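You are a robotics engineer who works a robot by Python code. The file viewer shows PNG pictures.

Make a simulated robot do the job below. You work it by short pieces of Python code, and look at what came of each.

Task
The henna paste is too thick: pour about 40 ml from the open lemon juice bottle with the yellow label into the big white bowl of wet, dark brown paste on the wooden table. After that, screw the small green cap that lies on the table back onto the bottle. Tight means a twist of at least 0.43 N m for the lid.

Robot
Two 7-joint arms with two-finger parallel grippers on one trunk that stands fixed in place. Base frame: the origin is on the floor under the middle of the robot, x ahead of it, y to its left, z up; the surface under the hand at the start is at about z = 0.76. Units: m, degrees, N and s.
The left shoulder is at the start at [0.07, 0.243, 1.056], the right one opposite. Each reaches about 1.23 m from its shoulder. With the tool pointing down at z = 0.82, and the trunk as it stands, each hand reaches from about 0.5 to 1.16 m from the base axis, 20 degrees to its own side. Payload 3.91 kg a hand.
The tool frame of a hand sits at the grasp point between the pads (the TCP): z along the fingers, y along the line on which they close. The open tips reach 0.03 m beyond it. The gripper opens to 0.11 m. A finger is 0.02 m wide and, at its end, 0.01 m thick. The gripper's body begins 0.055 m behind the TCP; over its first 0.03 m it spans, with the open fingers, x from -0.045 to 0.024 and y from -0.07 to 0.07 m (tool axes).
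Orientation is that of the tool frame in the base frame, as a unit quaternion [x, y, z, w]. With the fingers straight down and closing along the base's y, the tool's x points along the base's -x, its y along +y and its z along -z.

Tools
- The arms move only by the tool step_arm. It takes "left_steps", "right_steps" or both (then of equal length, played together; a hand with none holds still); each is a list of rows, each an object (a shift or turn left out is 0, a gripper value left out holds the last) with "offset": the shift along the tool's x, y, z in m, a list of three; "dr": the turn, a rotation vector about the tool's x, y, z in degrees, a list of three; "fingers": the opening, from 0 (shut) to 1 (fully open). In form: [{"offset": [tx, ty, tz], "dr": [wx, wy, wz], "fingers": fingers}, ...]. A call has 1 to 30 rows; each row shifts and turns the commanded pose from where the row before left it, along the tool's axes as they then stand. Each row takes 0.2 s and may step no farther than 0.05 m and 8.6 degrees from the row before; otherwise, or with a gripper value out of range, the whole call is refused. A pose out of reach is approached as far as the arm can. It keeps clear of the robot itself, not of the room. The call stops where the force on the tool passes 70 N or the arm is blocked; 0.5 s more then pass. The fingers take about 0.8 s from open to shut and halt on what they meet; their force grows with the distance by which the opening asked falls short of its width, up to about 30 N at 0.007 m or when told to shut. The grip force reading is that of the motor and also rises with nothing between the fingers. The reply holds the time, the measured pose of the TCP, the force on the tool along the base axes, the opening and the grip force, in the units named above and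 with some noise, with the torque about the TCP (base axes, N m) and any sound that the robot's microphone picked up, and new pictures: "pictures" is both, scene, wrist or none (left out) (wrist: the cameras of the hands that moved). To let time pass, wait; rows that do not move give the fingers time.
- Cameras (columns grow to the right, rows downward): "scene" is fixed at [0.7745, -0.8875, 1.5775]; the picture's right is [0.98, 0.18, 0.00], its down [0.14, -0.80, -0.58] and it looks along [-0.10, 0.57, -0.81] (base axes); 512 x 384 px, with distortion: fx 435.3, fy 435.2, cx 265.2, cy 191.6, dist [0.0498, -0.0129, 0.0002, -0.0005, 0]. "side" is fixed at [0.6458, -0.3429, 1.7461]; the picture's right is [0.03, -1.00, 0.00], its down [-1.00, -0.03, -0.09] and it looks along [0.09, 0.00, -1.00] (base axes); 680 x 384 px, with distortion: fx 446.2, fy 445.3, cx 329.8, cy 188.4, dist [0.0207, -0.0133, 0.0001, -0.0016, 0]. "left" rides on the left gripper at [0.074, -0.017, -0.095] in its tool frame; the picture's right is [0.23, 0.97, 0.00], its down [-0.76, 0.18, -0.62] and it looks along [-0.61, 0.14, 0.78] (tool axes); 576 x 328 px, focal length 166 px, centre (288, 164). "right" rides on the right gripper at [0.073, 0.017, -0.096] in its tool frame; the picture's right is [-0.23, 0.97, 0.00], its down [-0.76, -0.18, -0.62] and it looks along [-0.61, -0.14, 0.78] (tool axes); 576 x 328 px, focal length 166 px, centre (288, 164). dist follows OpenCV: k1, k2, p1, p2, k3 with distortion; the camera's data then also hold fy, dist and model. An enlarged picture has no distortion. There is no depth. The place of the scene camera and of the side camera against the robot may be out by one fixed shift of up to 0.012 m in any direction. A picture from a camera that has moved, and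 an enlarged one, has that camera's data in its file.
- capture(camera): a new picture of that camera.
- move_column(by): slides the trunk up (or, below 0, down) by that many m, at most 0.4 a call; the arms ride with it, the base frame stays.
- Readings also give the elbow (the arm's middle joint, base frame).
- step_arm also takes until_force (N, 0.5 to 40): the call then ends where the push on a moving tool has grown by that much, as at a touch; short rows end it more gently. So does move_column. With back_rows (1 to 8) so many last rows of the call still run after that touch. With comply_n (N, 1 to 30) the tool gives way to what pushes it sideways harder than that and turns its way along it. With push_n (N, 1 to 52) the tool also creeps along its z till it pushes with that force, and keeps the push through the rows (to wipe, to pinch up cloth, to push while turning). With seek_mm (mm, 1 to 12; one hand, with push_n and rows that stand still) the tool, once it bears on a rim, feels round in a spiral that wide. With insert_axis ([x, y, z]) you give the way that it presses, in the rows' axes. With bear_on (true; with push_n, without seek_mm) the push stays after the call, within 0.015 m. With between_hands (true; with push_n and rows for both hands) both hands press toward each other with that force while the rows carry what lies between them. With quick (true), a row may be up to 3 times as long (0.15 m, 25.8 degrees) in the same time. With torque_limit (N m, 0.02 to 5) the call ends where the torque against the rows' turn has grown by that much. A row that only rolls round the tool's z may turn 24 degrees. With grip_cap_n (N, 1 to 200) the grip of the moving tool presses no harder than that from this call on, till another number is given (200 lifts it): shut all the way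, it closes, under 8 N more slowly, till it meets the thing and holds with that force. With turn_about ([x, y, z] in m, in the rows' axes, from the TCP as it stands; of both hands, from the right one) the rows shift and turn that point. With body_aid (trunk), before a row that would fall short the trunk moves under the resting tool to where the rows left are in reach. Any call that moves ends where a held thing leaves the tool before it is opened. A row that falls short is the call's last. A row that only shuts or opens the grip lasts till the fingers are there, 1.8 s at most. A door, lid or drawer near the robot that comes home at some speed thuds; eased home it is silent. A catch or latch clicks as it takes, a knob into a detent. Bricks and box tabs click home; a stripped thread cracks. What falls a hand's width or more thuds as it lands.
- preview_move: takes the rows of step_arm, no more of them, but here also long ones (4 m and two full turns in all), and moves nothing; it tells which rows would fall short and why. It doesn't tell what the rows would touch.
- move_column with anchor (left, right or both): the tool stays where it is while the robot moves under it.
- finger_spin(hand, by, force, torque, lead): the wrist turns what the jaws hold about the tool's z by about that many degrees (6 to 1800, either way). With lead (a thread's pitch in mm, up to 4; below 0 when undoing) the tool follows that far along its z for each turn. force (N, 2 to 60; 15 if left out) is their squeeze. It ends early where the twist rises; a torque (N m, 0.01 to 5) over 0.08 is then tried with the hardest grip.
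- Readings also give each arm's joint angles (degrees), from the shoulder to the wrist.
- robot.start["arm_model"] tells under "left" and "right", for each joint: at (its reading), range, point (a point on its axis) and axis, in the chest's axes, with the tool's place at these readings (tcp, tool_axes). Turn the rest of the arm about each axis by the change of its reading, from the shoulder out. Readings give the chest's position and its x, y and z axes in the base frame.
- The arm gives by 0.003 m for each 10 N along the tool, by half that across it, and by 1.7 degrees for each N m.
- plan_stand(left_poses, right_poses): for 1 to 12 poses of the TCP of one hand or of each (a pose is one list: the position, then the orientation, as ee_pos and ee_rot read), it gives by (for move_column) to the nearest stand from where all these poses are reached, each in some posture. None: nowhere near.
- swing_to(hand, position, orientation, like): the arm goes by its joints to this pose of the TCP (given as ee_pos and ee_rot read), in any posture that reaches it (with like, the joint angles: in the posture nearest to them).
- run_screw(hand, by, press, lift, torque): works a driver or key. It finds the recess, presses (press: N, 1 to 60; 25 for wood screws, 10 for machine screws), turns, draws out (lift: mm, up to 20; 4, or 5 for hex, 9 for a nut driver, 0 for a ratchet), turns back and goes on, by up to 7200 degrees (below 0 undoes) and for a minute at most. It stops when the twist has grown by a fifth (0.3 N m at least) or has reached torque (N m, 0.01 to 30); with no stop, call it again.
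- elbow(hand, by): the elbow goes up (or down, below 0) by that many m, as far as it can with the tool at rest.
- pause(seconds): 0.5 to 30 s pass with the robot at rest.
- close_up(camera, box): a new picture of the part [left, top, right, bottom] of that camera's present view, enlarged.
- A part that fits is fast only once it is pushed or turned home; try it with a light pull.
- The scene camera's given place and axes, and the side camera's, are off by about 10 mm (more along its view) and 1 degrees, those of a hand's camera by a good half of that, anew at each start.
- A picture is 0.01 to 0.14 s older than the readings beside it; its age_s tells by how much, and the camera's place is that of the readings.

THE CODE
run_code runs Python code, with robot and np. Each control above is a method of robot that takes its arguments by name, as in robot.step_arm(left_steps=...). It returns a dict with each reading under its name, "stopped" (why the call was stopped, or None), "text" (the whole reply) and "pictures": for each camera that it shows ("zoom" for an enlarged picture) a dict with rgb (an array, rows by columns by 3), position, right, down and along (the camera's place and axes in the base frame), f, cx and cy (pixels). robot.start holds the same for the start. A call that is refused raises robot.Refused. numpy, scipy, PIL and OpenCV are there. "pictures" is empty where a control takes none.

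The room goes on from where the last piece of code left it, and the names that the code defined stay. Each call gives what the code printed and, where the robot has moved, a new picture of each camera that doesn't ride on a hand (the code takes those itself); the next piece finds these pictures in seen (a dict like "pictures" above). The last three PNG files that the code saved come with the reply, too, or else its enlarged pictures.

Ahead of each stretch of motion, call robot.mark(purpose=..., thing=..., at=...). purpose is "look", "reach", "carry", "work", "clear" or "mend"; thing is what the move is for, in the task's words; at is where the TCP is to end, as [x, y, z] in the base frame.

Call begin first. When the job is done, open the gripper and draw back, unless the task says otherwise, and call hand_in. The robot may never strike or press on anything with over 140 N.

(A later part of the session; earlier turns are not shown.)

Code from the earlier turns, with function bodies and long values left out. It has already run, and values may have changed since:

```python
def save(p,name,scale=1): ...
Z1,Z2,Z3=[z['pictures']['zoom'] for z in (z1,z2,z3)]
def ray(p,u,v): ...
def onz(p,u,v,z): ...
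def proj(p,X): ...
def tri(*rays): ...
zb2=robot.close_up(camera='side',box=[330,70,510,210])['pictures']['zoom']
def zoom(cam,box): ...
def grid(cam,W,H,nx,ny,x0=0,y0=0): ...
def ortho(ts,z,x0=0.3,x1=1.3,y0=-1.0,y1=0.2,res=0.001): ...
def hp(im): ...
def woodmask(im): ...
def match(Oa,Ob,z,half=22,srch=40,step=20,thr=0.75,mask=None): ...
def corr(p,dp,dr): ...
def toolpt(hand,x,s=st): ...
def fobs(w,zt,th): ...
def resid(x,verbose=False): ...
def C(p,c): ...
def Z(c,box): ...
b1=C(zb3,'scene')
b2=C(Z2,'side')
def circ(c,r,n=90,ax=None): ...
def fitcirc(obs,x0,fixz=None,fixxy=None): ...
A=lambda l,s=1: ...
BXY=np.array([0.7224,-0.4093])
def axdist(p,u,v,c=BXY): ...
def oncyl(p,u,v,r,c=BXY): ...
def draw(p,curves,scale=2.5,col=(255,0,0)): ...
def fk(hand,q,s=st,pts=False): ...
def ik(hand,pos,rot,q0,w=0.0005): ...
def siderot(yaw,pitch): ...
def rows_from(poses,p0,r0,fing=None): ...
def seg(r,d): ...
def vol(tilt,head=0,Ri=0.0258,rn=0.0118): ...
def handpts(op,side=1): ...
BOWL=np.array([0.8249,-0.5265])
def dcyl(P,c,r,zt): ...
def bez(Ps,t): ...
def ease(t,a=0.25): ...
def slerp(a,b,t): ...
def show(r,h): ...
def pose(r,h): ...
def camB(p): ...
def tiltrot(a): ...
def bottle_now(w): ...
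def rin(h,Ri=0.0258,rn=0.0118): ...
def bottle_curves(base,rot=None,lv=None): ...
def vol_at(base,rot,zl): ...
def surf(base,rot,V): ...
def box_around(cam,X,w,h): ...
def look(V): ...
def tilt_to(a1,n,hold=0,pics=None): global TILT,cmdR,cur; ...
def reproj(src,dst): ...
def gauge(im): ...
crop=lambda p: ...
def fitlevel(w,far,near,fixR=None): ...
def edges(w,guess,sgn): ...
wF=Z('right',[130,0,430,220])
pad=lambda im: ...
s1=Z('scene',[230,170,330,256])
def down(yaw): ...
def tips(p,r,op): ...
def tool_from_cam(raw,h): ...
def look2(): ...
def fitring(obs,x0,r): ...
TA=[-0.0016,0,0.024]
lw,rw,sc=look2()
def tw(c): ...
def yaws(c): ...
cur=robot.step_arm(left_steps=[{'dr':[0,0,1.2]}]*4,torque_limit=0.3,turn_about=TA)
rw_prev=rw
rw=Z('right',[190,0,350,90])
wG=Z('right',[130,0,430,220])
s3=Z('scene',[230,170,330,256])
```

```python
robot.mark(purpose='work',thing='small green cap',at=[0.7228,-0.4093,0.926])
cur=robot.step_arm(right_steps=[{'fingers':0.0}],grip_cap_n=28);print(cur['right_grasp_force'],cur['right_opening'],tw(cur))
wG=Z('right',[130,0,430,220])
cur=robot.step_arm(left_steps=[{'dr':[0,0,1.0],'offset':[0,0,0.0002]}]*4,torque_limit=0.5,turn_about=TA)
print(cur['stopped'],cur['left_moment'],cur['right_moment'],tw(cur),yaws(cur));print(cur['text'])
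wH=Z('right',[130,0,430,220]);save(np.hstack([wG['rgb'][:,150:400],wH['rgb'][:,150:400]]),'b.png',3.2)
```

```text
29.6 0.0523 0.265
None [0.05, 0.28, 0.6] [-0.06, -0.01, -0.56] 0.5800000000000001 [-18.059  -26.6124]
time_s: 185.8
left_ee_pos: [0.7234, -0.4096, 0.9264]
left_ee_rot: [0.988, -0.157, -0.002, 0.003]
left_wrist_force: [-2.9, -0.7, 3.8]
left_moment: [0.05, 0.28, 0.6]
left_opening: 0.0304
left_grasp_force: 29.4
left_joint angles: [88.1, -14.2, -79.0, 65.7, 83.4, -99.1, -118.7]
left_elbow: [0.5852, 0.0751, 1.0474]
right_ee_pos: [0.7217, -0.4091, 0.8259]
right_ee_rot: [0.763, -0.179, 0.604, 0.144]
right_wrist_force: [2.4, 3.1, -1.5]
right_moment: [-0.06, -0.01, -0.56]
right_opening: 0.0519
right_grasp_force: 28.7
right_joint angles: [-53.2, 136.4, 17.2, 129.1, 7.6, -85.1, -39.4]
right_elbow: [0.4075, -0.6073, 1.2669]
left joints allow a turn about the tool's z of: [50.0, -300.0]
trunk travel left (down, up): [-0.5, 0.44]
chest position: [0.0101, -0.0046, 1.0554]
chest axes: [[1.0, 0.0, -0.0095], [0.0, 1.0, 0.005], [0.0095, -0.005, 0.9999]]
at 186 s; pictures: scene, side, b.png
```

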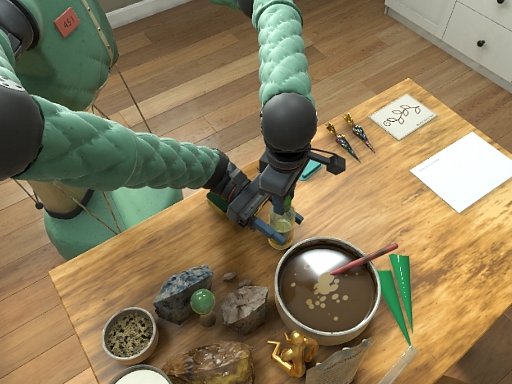

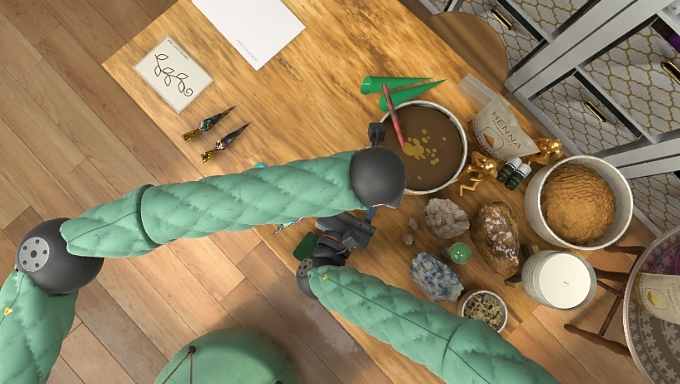

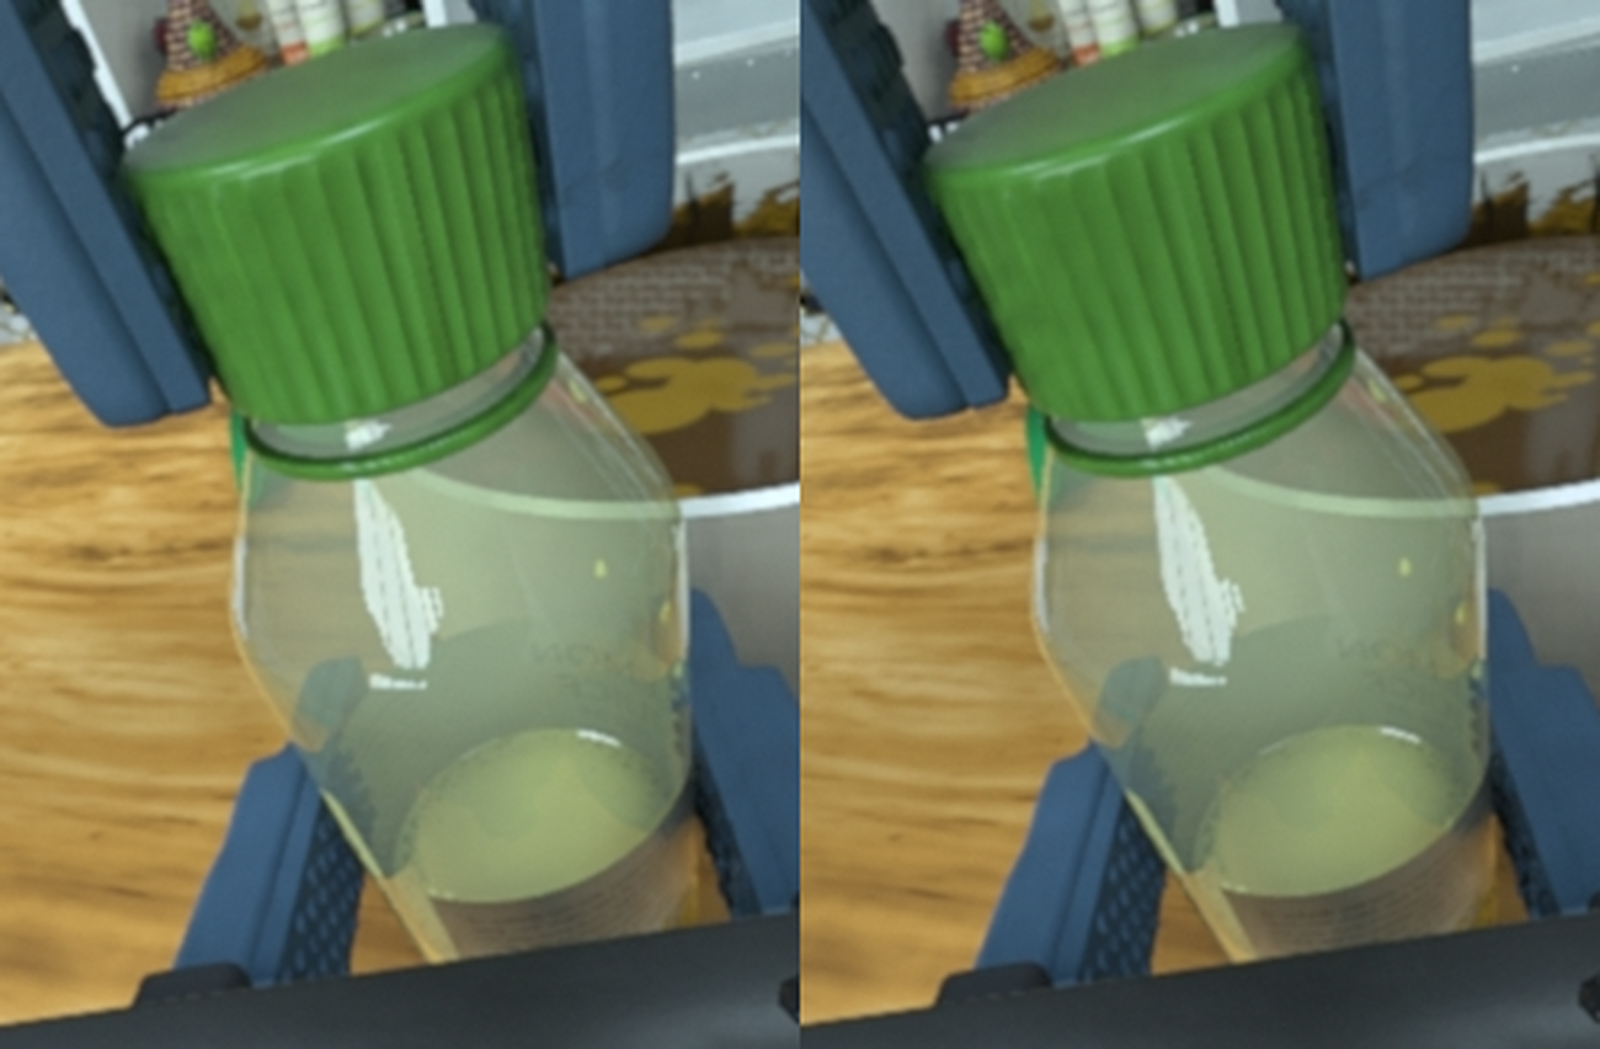

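```python
pl,rl=pose(cur,'left');PE=np.array([0.82,-0.2,1.07]);N=14
poses=[(bez([pl,pl+[0,0,.10],pl+[0.02,0.05,.145],PE],ease(i/N,0.3)),rl) for i in range(1,N+1)]
rows=[{'fingers':0.5}]+rows_from(poses,pl,rl,[0.5]*4+list(np.linspace(0.55,1,N-4)))
print(robot.preview_move(left_steps=rows)['text'])
robot.mark(purpose='clear',thing='small green cap',at=[float(v) for v in PE])
cur=robot.step_arm(left_steps=rows);show(cur,'left');show(cur,'right')
s4=Z('scene',[256,190,310,256]);s5=Z('side',[325,165,405,225]);wI=Z('right',[130,0,430,220])
save(np.hstack([b1['rgb'][:,130:380],s4['rgb'][:,130:380]]),'a.png',3);save(np.hstack([b2['rgb'][:,180:480],s5['rgb'][:,180:480]]),'b.png',2.5);save(wI,'c.png',2.2)
```

```text
every row is in reach
stopped None t 190.3
  left ee_pos [0.8207, -0.2024, 1.0679]
  left ee_rot [0.986, -0.165, 0.001, 0.003]
  left wrist_force [-0.7, -0.4, -0.3]
  left moment [-0.01, -0.01, 0.02]
  left opening 0.1099
  left grasp_force 0.1
  left joint angles [99.4, 4.0, -79.5, 71.9, 95.3, -102.7, -129.6]
  left elbow [0.6048, 0.245, 1.149]
stopped None t 190.3
  right ee_pos [0.7205, -0.4085, 0.8266]
  right ee_rot [0.764, -0.176, 0.605, 0.14]
  right wrist_force [-1.1, -0.4, -1.8]
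  right moment [0.01, 0.0, -0.03]
  right opening 0.0519
  right grasp_force 28.1
  right joint angles [-52.9, 136.0, 16.9, 129.3, 7.0, -84.6, -39.4]
  right elbow [0.4113, -0.6082, 1.2661]
at 190 s; pictures: scene, side, a.png, b.png, c.png
```

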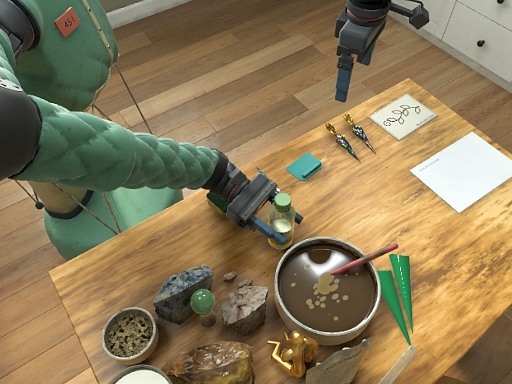

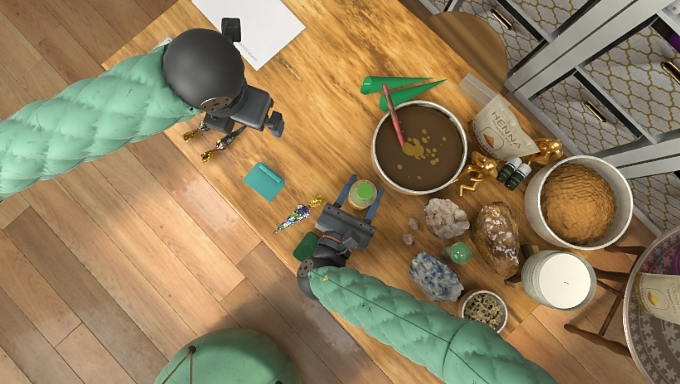

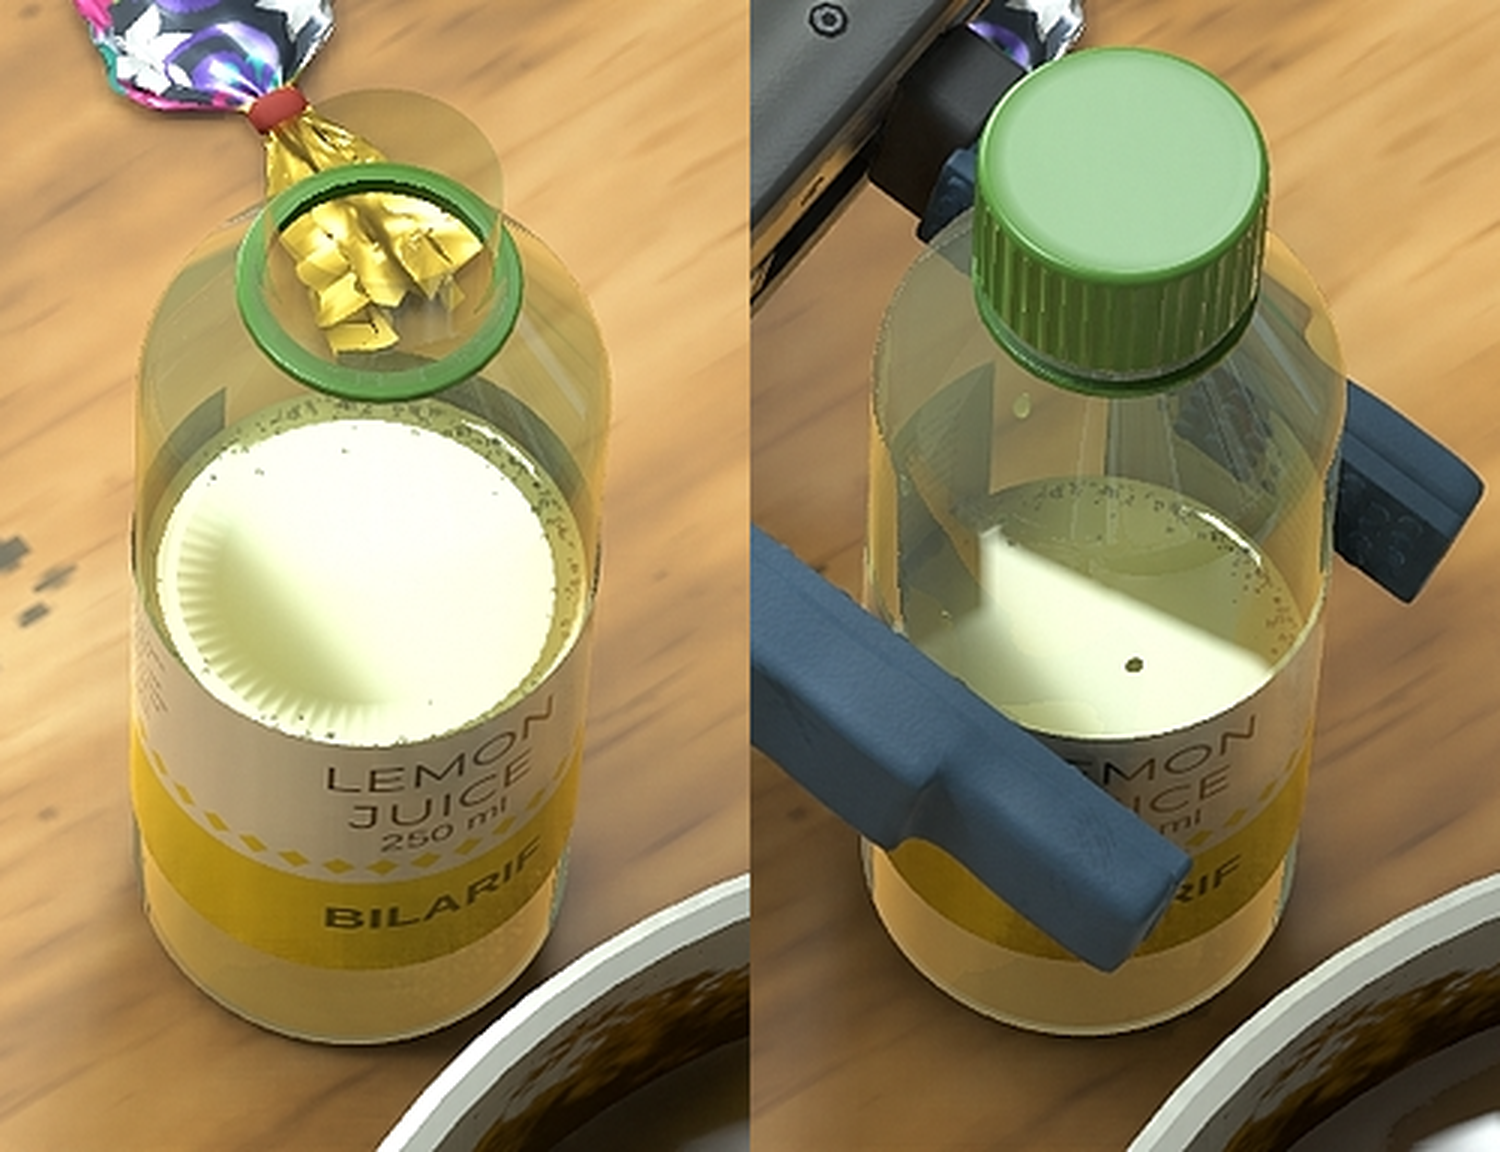

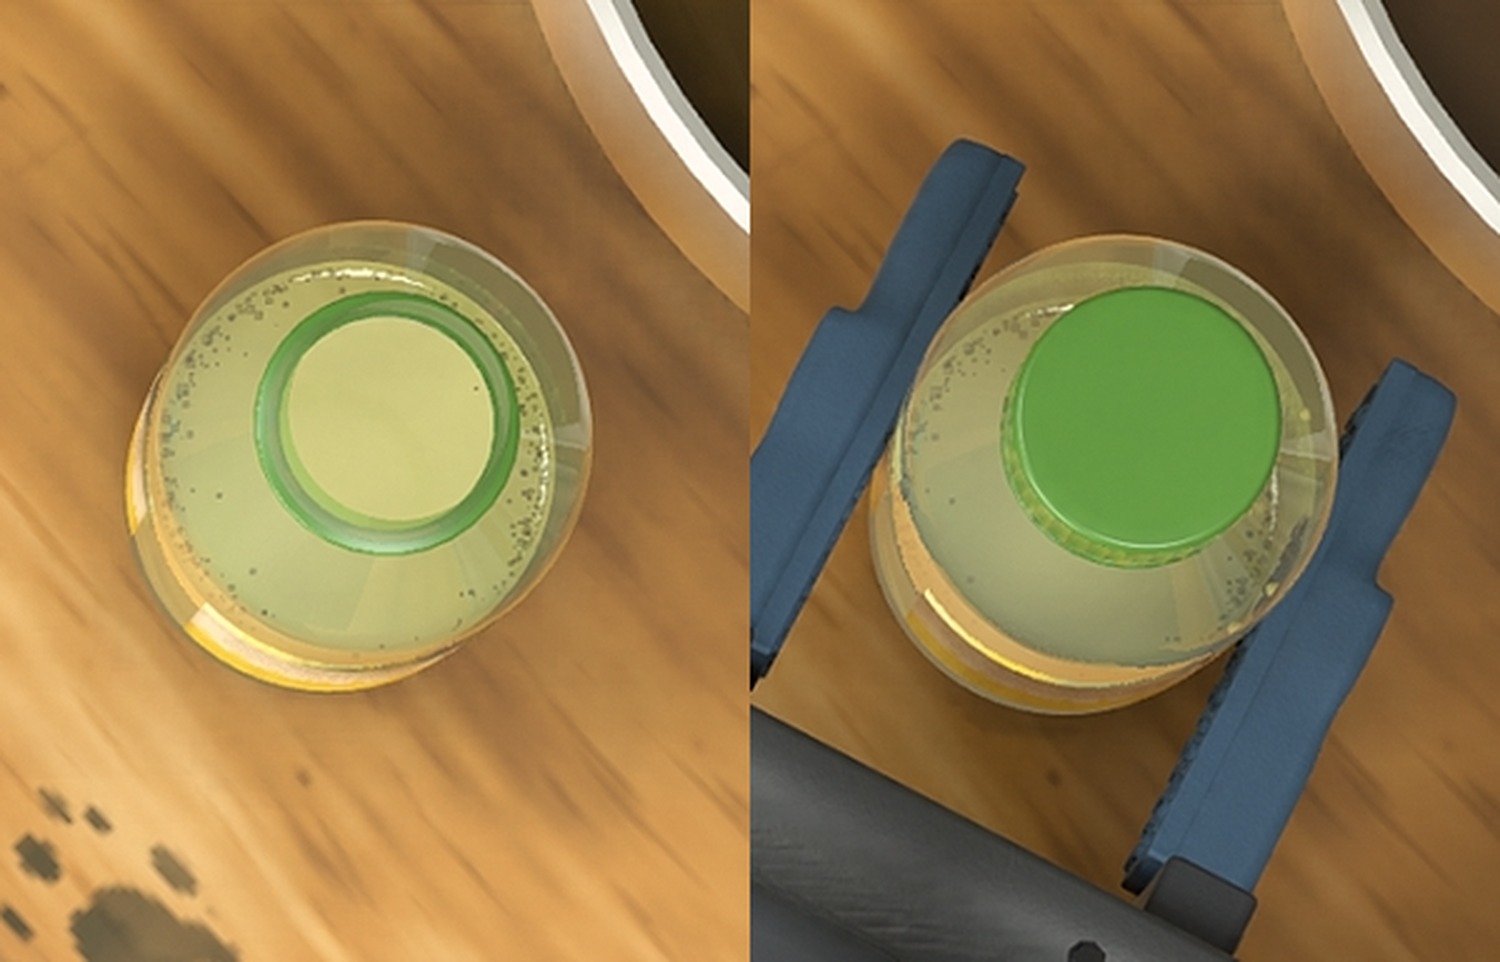

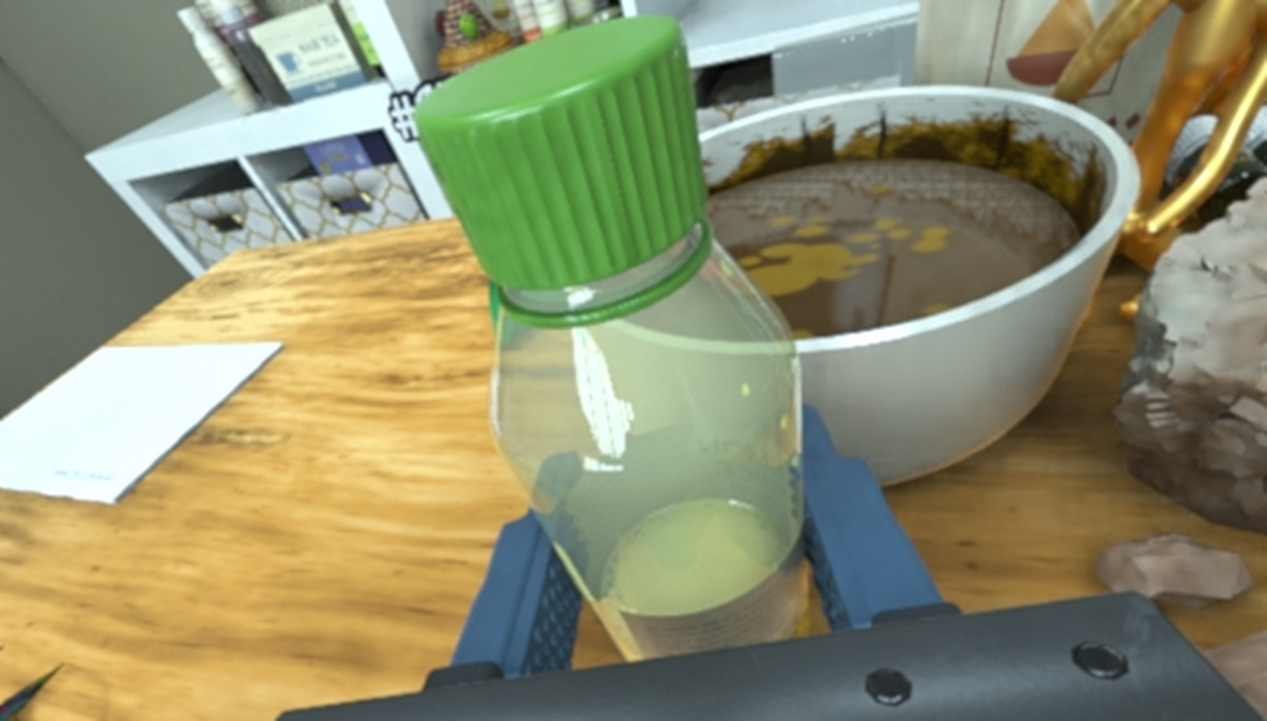

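```python
pr,rr=pose(cur,'right')
robot.mark(purpose='carry',thing='lemon juice bottle',at=[0.7205,-0.4085,0.825])
dn=[float(v) for v in rr.inv().apply([0,0,-0.001])]
cur=robot.step_arm(right_steps=[{'offset':dn}]*3,until_force=2.5);print(cur['stopped'],cur['right_ee_pos'],cur['right_wrist_force'])
pr,rr=pose(cur,'right');zg=rr.apply([0,0,1]);PE=pr-0.115*zg+[0,0,.06];N=12
poses=[(bez([pr,pr-0.09*zg,PE],ease(i/N,0.3)),rr) for i in range(1,N+1)]
rows=[{'fingers':0.72}]+rows_from(poses,pr,rr,[0.72]*7+list(np.linspace(.78,1,N-7)))
print(np.round([dcyl(p+r.apply(handpts(.079)),BXY,.027,.91) for p,r in poses],3),dcyl(pr+rr.apply(handpts(.079)),BOWL,.1,.83))
pv=robot.preview_move(right_steps=rows)['text'];print(pv)
if 'every row' in pv:
    robot.mark(purpose='clear',thing='lemon juice bottle',at=[float(v) for v in PE])
    cur=robot.step_arm(right_steps=rows);print(cur['text'])
s4=Z('scene',[256,190,310,256]);save(np.hstack([b1['rgb'][:,130:380],s4['rgb'][:,130:380]]),'a.png',3)
e1=Z('side',[330,70,510,210]);save(np.vstack([zb2['rgb'],e1['rgb']]),'b.png',1.8)
e2=Z('scene',[220,150,440,360]);save(np.hstack([Z3['rgb'],e2['rgb']]),'c.png',1.7)
```

```text
stopped in row 3 (right hand): the force on the tool changed by as much as was asked; the commanded pose now lies on the row's line, as far along as the tool got [0.7205, -0.4085, 0.8266] [0.5, -0.3, 0.3]
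[0.012 0.012 0.012 0.014 0.021 0.031 0.041 0.049 0.057 0.061 0.064 0.065] 0.014431914594363118
every row is in reach
time_s: 194.8
left_ee_pos: [0.8224, -0.2042, 1.0686]
left_ee_rot: [0.986, -0.165, 0.0, 0.003]
left_wrist_force: [0.3, -0.4, 0.0]
left_moment: [-0.01, 0.01, -0.02]
left_opening: 0.1099
left_grasp_force: 0.1
left_joint angles: [99.3, 3.9, -79.5, 71.7, 95.2, -102.6, -129.7]
left_elbow: [0.6027, 0.2426, 1.1497]
right_ee_pos: [0.6193, -0.3601, 0.9112]
right_ee_rot: [0.764, -0.176, 0.605, 0.14]
right_wrist_force: [0.1, 0.0, 0.2]
right_moment: [0.02, 0.02, -0.01]
right_opening: 0.1099
right_grasp_force: 0.0
right_joint angles: [-44.3, 131.6, 20.2, 144.8, 12.5, -94.2, -46.1]
right_elbow: [0.3525, -0.6413, 1.292]
right joints allow a turn about the tool's z of: [240.0, -140.0]
trunk travel left (down, up): [-0.5, 0.44]
chest position: [0.0108, -0.0038, 1.0543]
chest axes: [[1.0, 0.0, -0.0096], [0.0001, 1.0, 0.0038], [0.0096, -0.0038, 0.9999]]
at 195 s; pictures: scene, side, a.png, b.png, c.png
```

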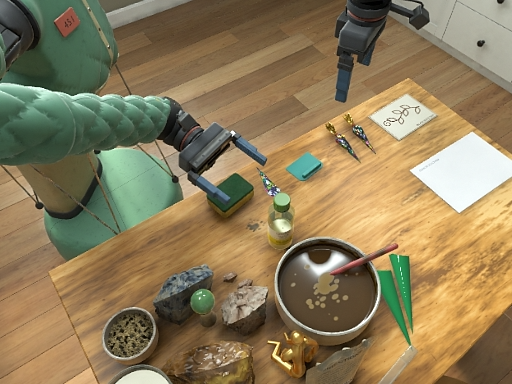

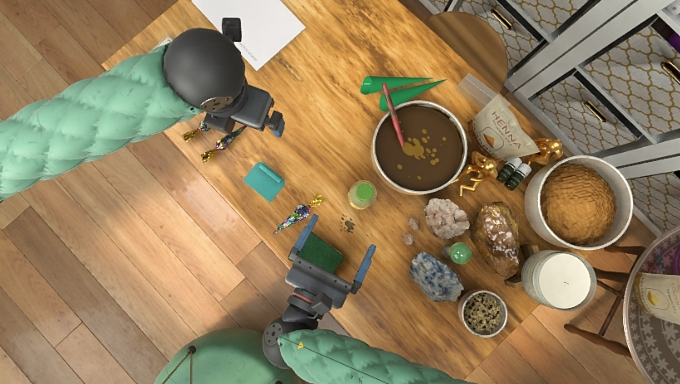

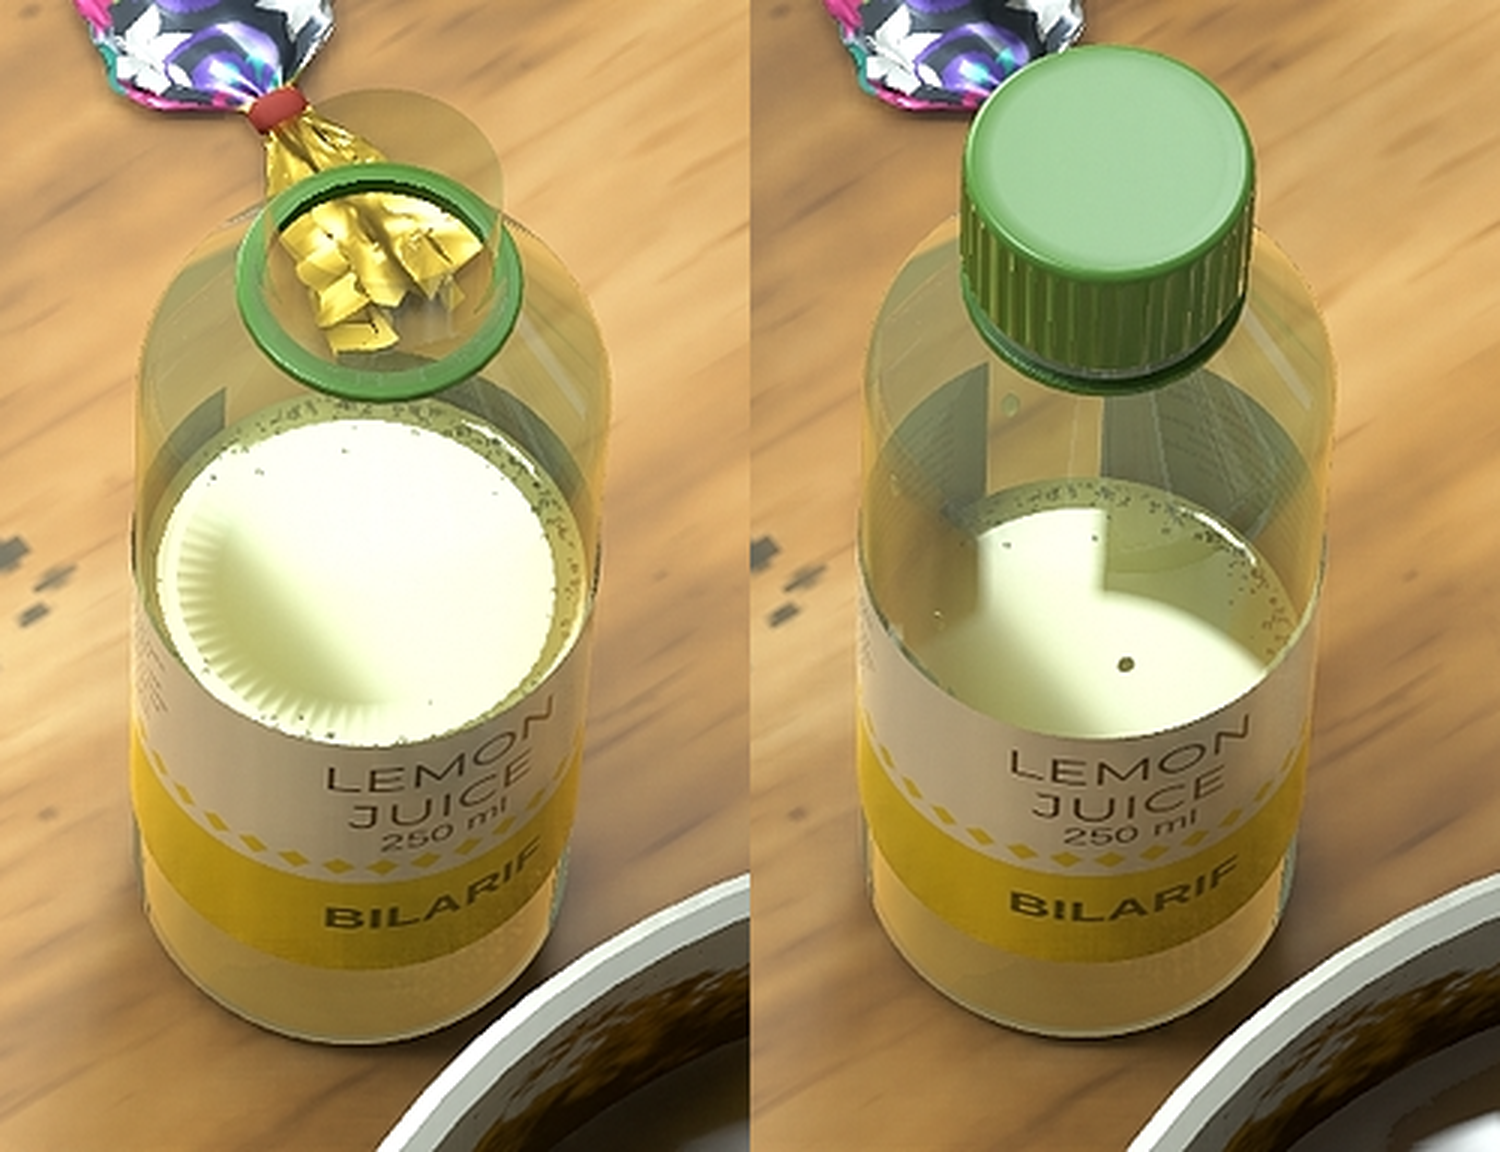

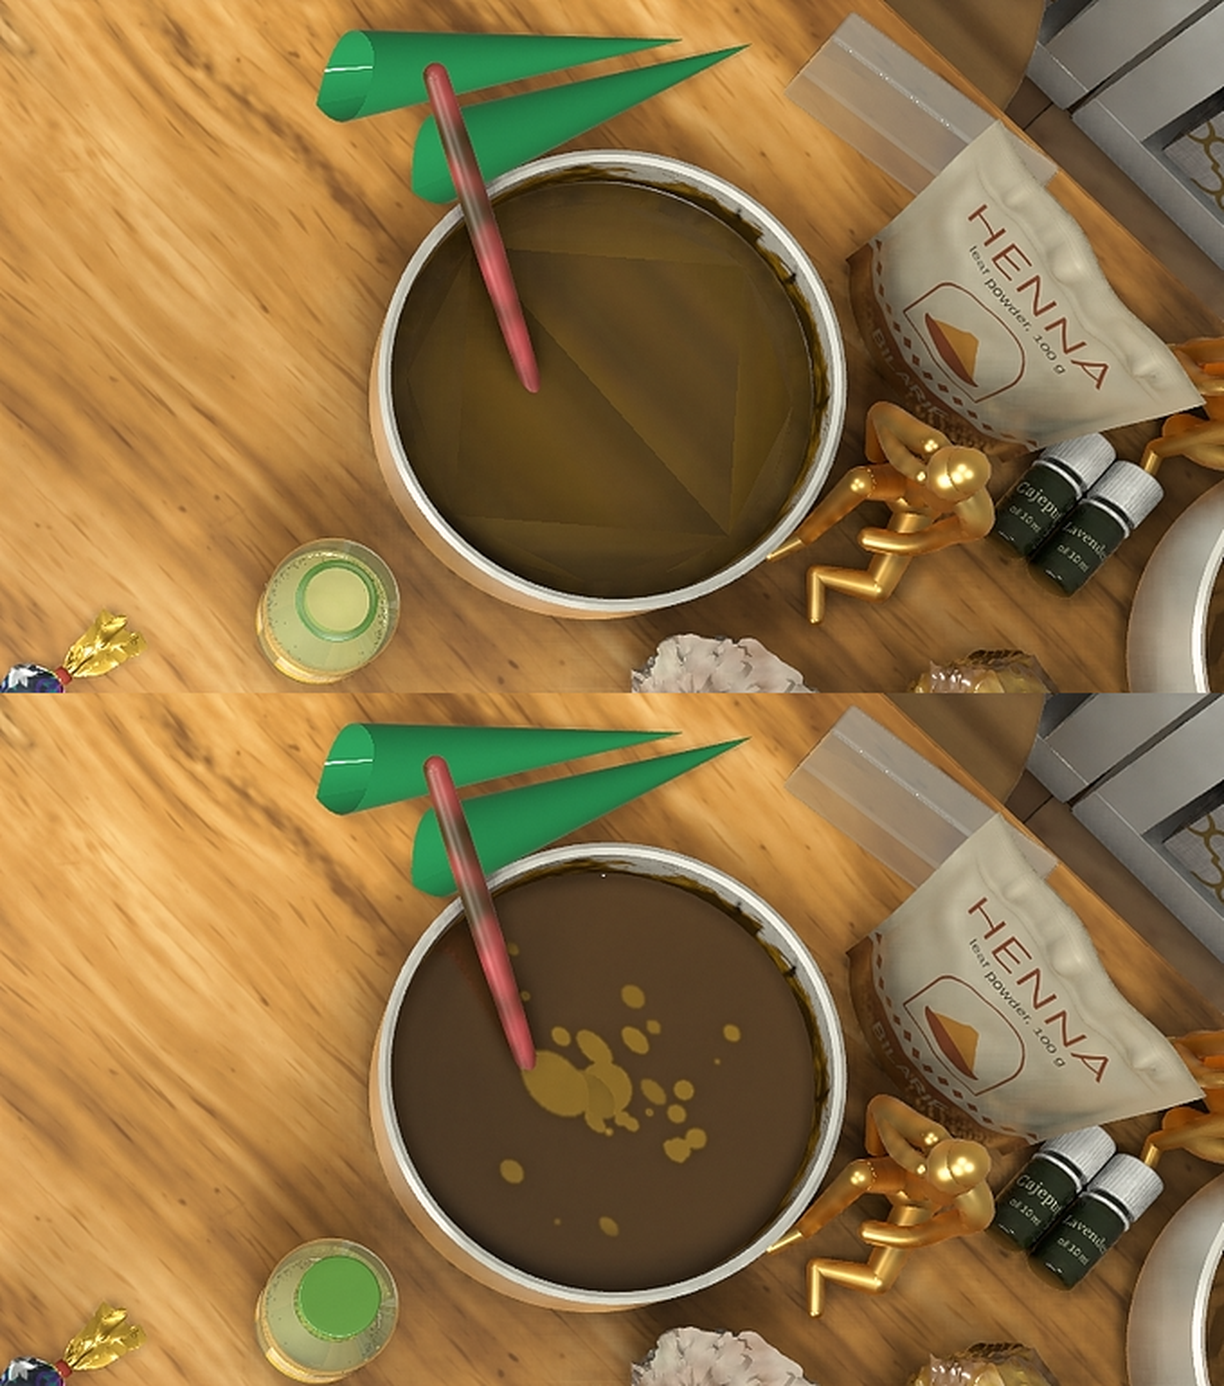

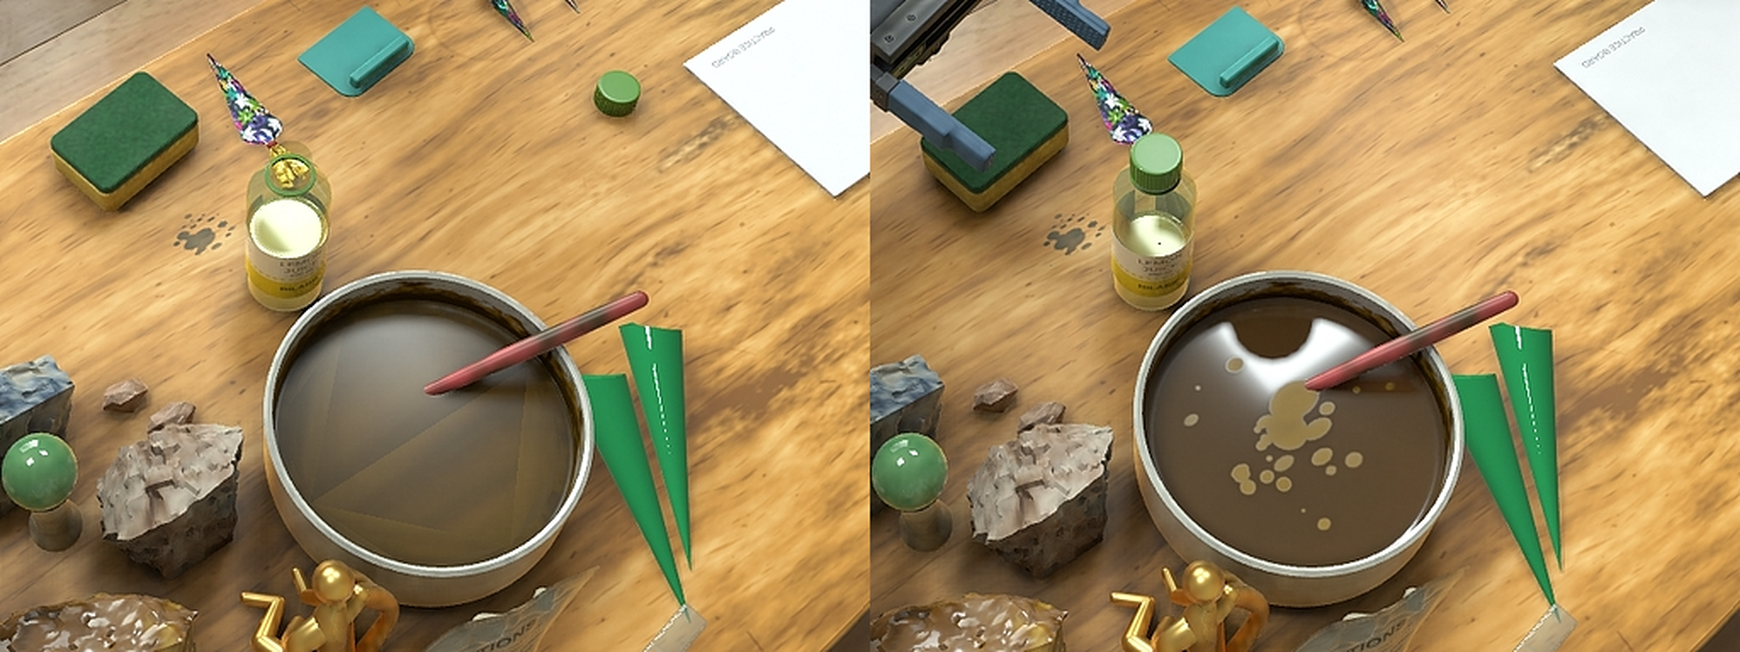

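Request:
hand_in()

```text
Handed in.
```

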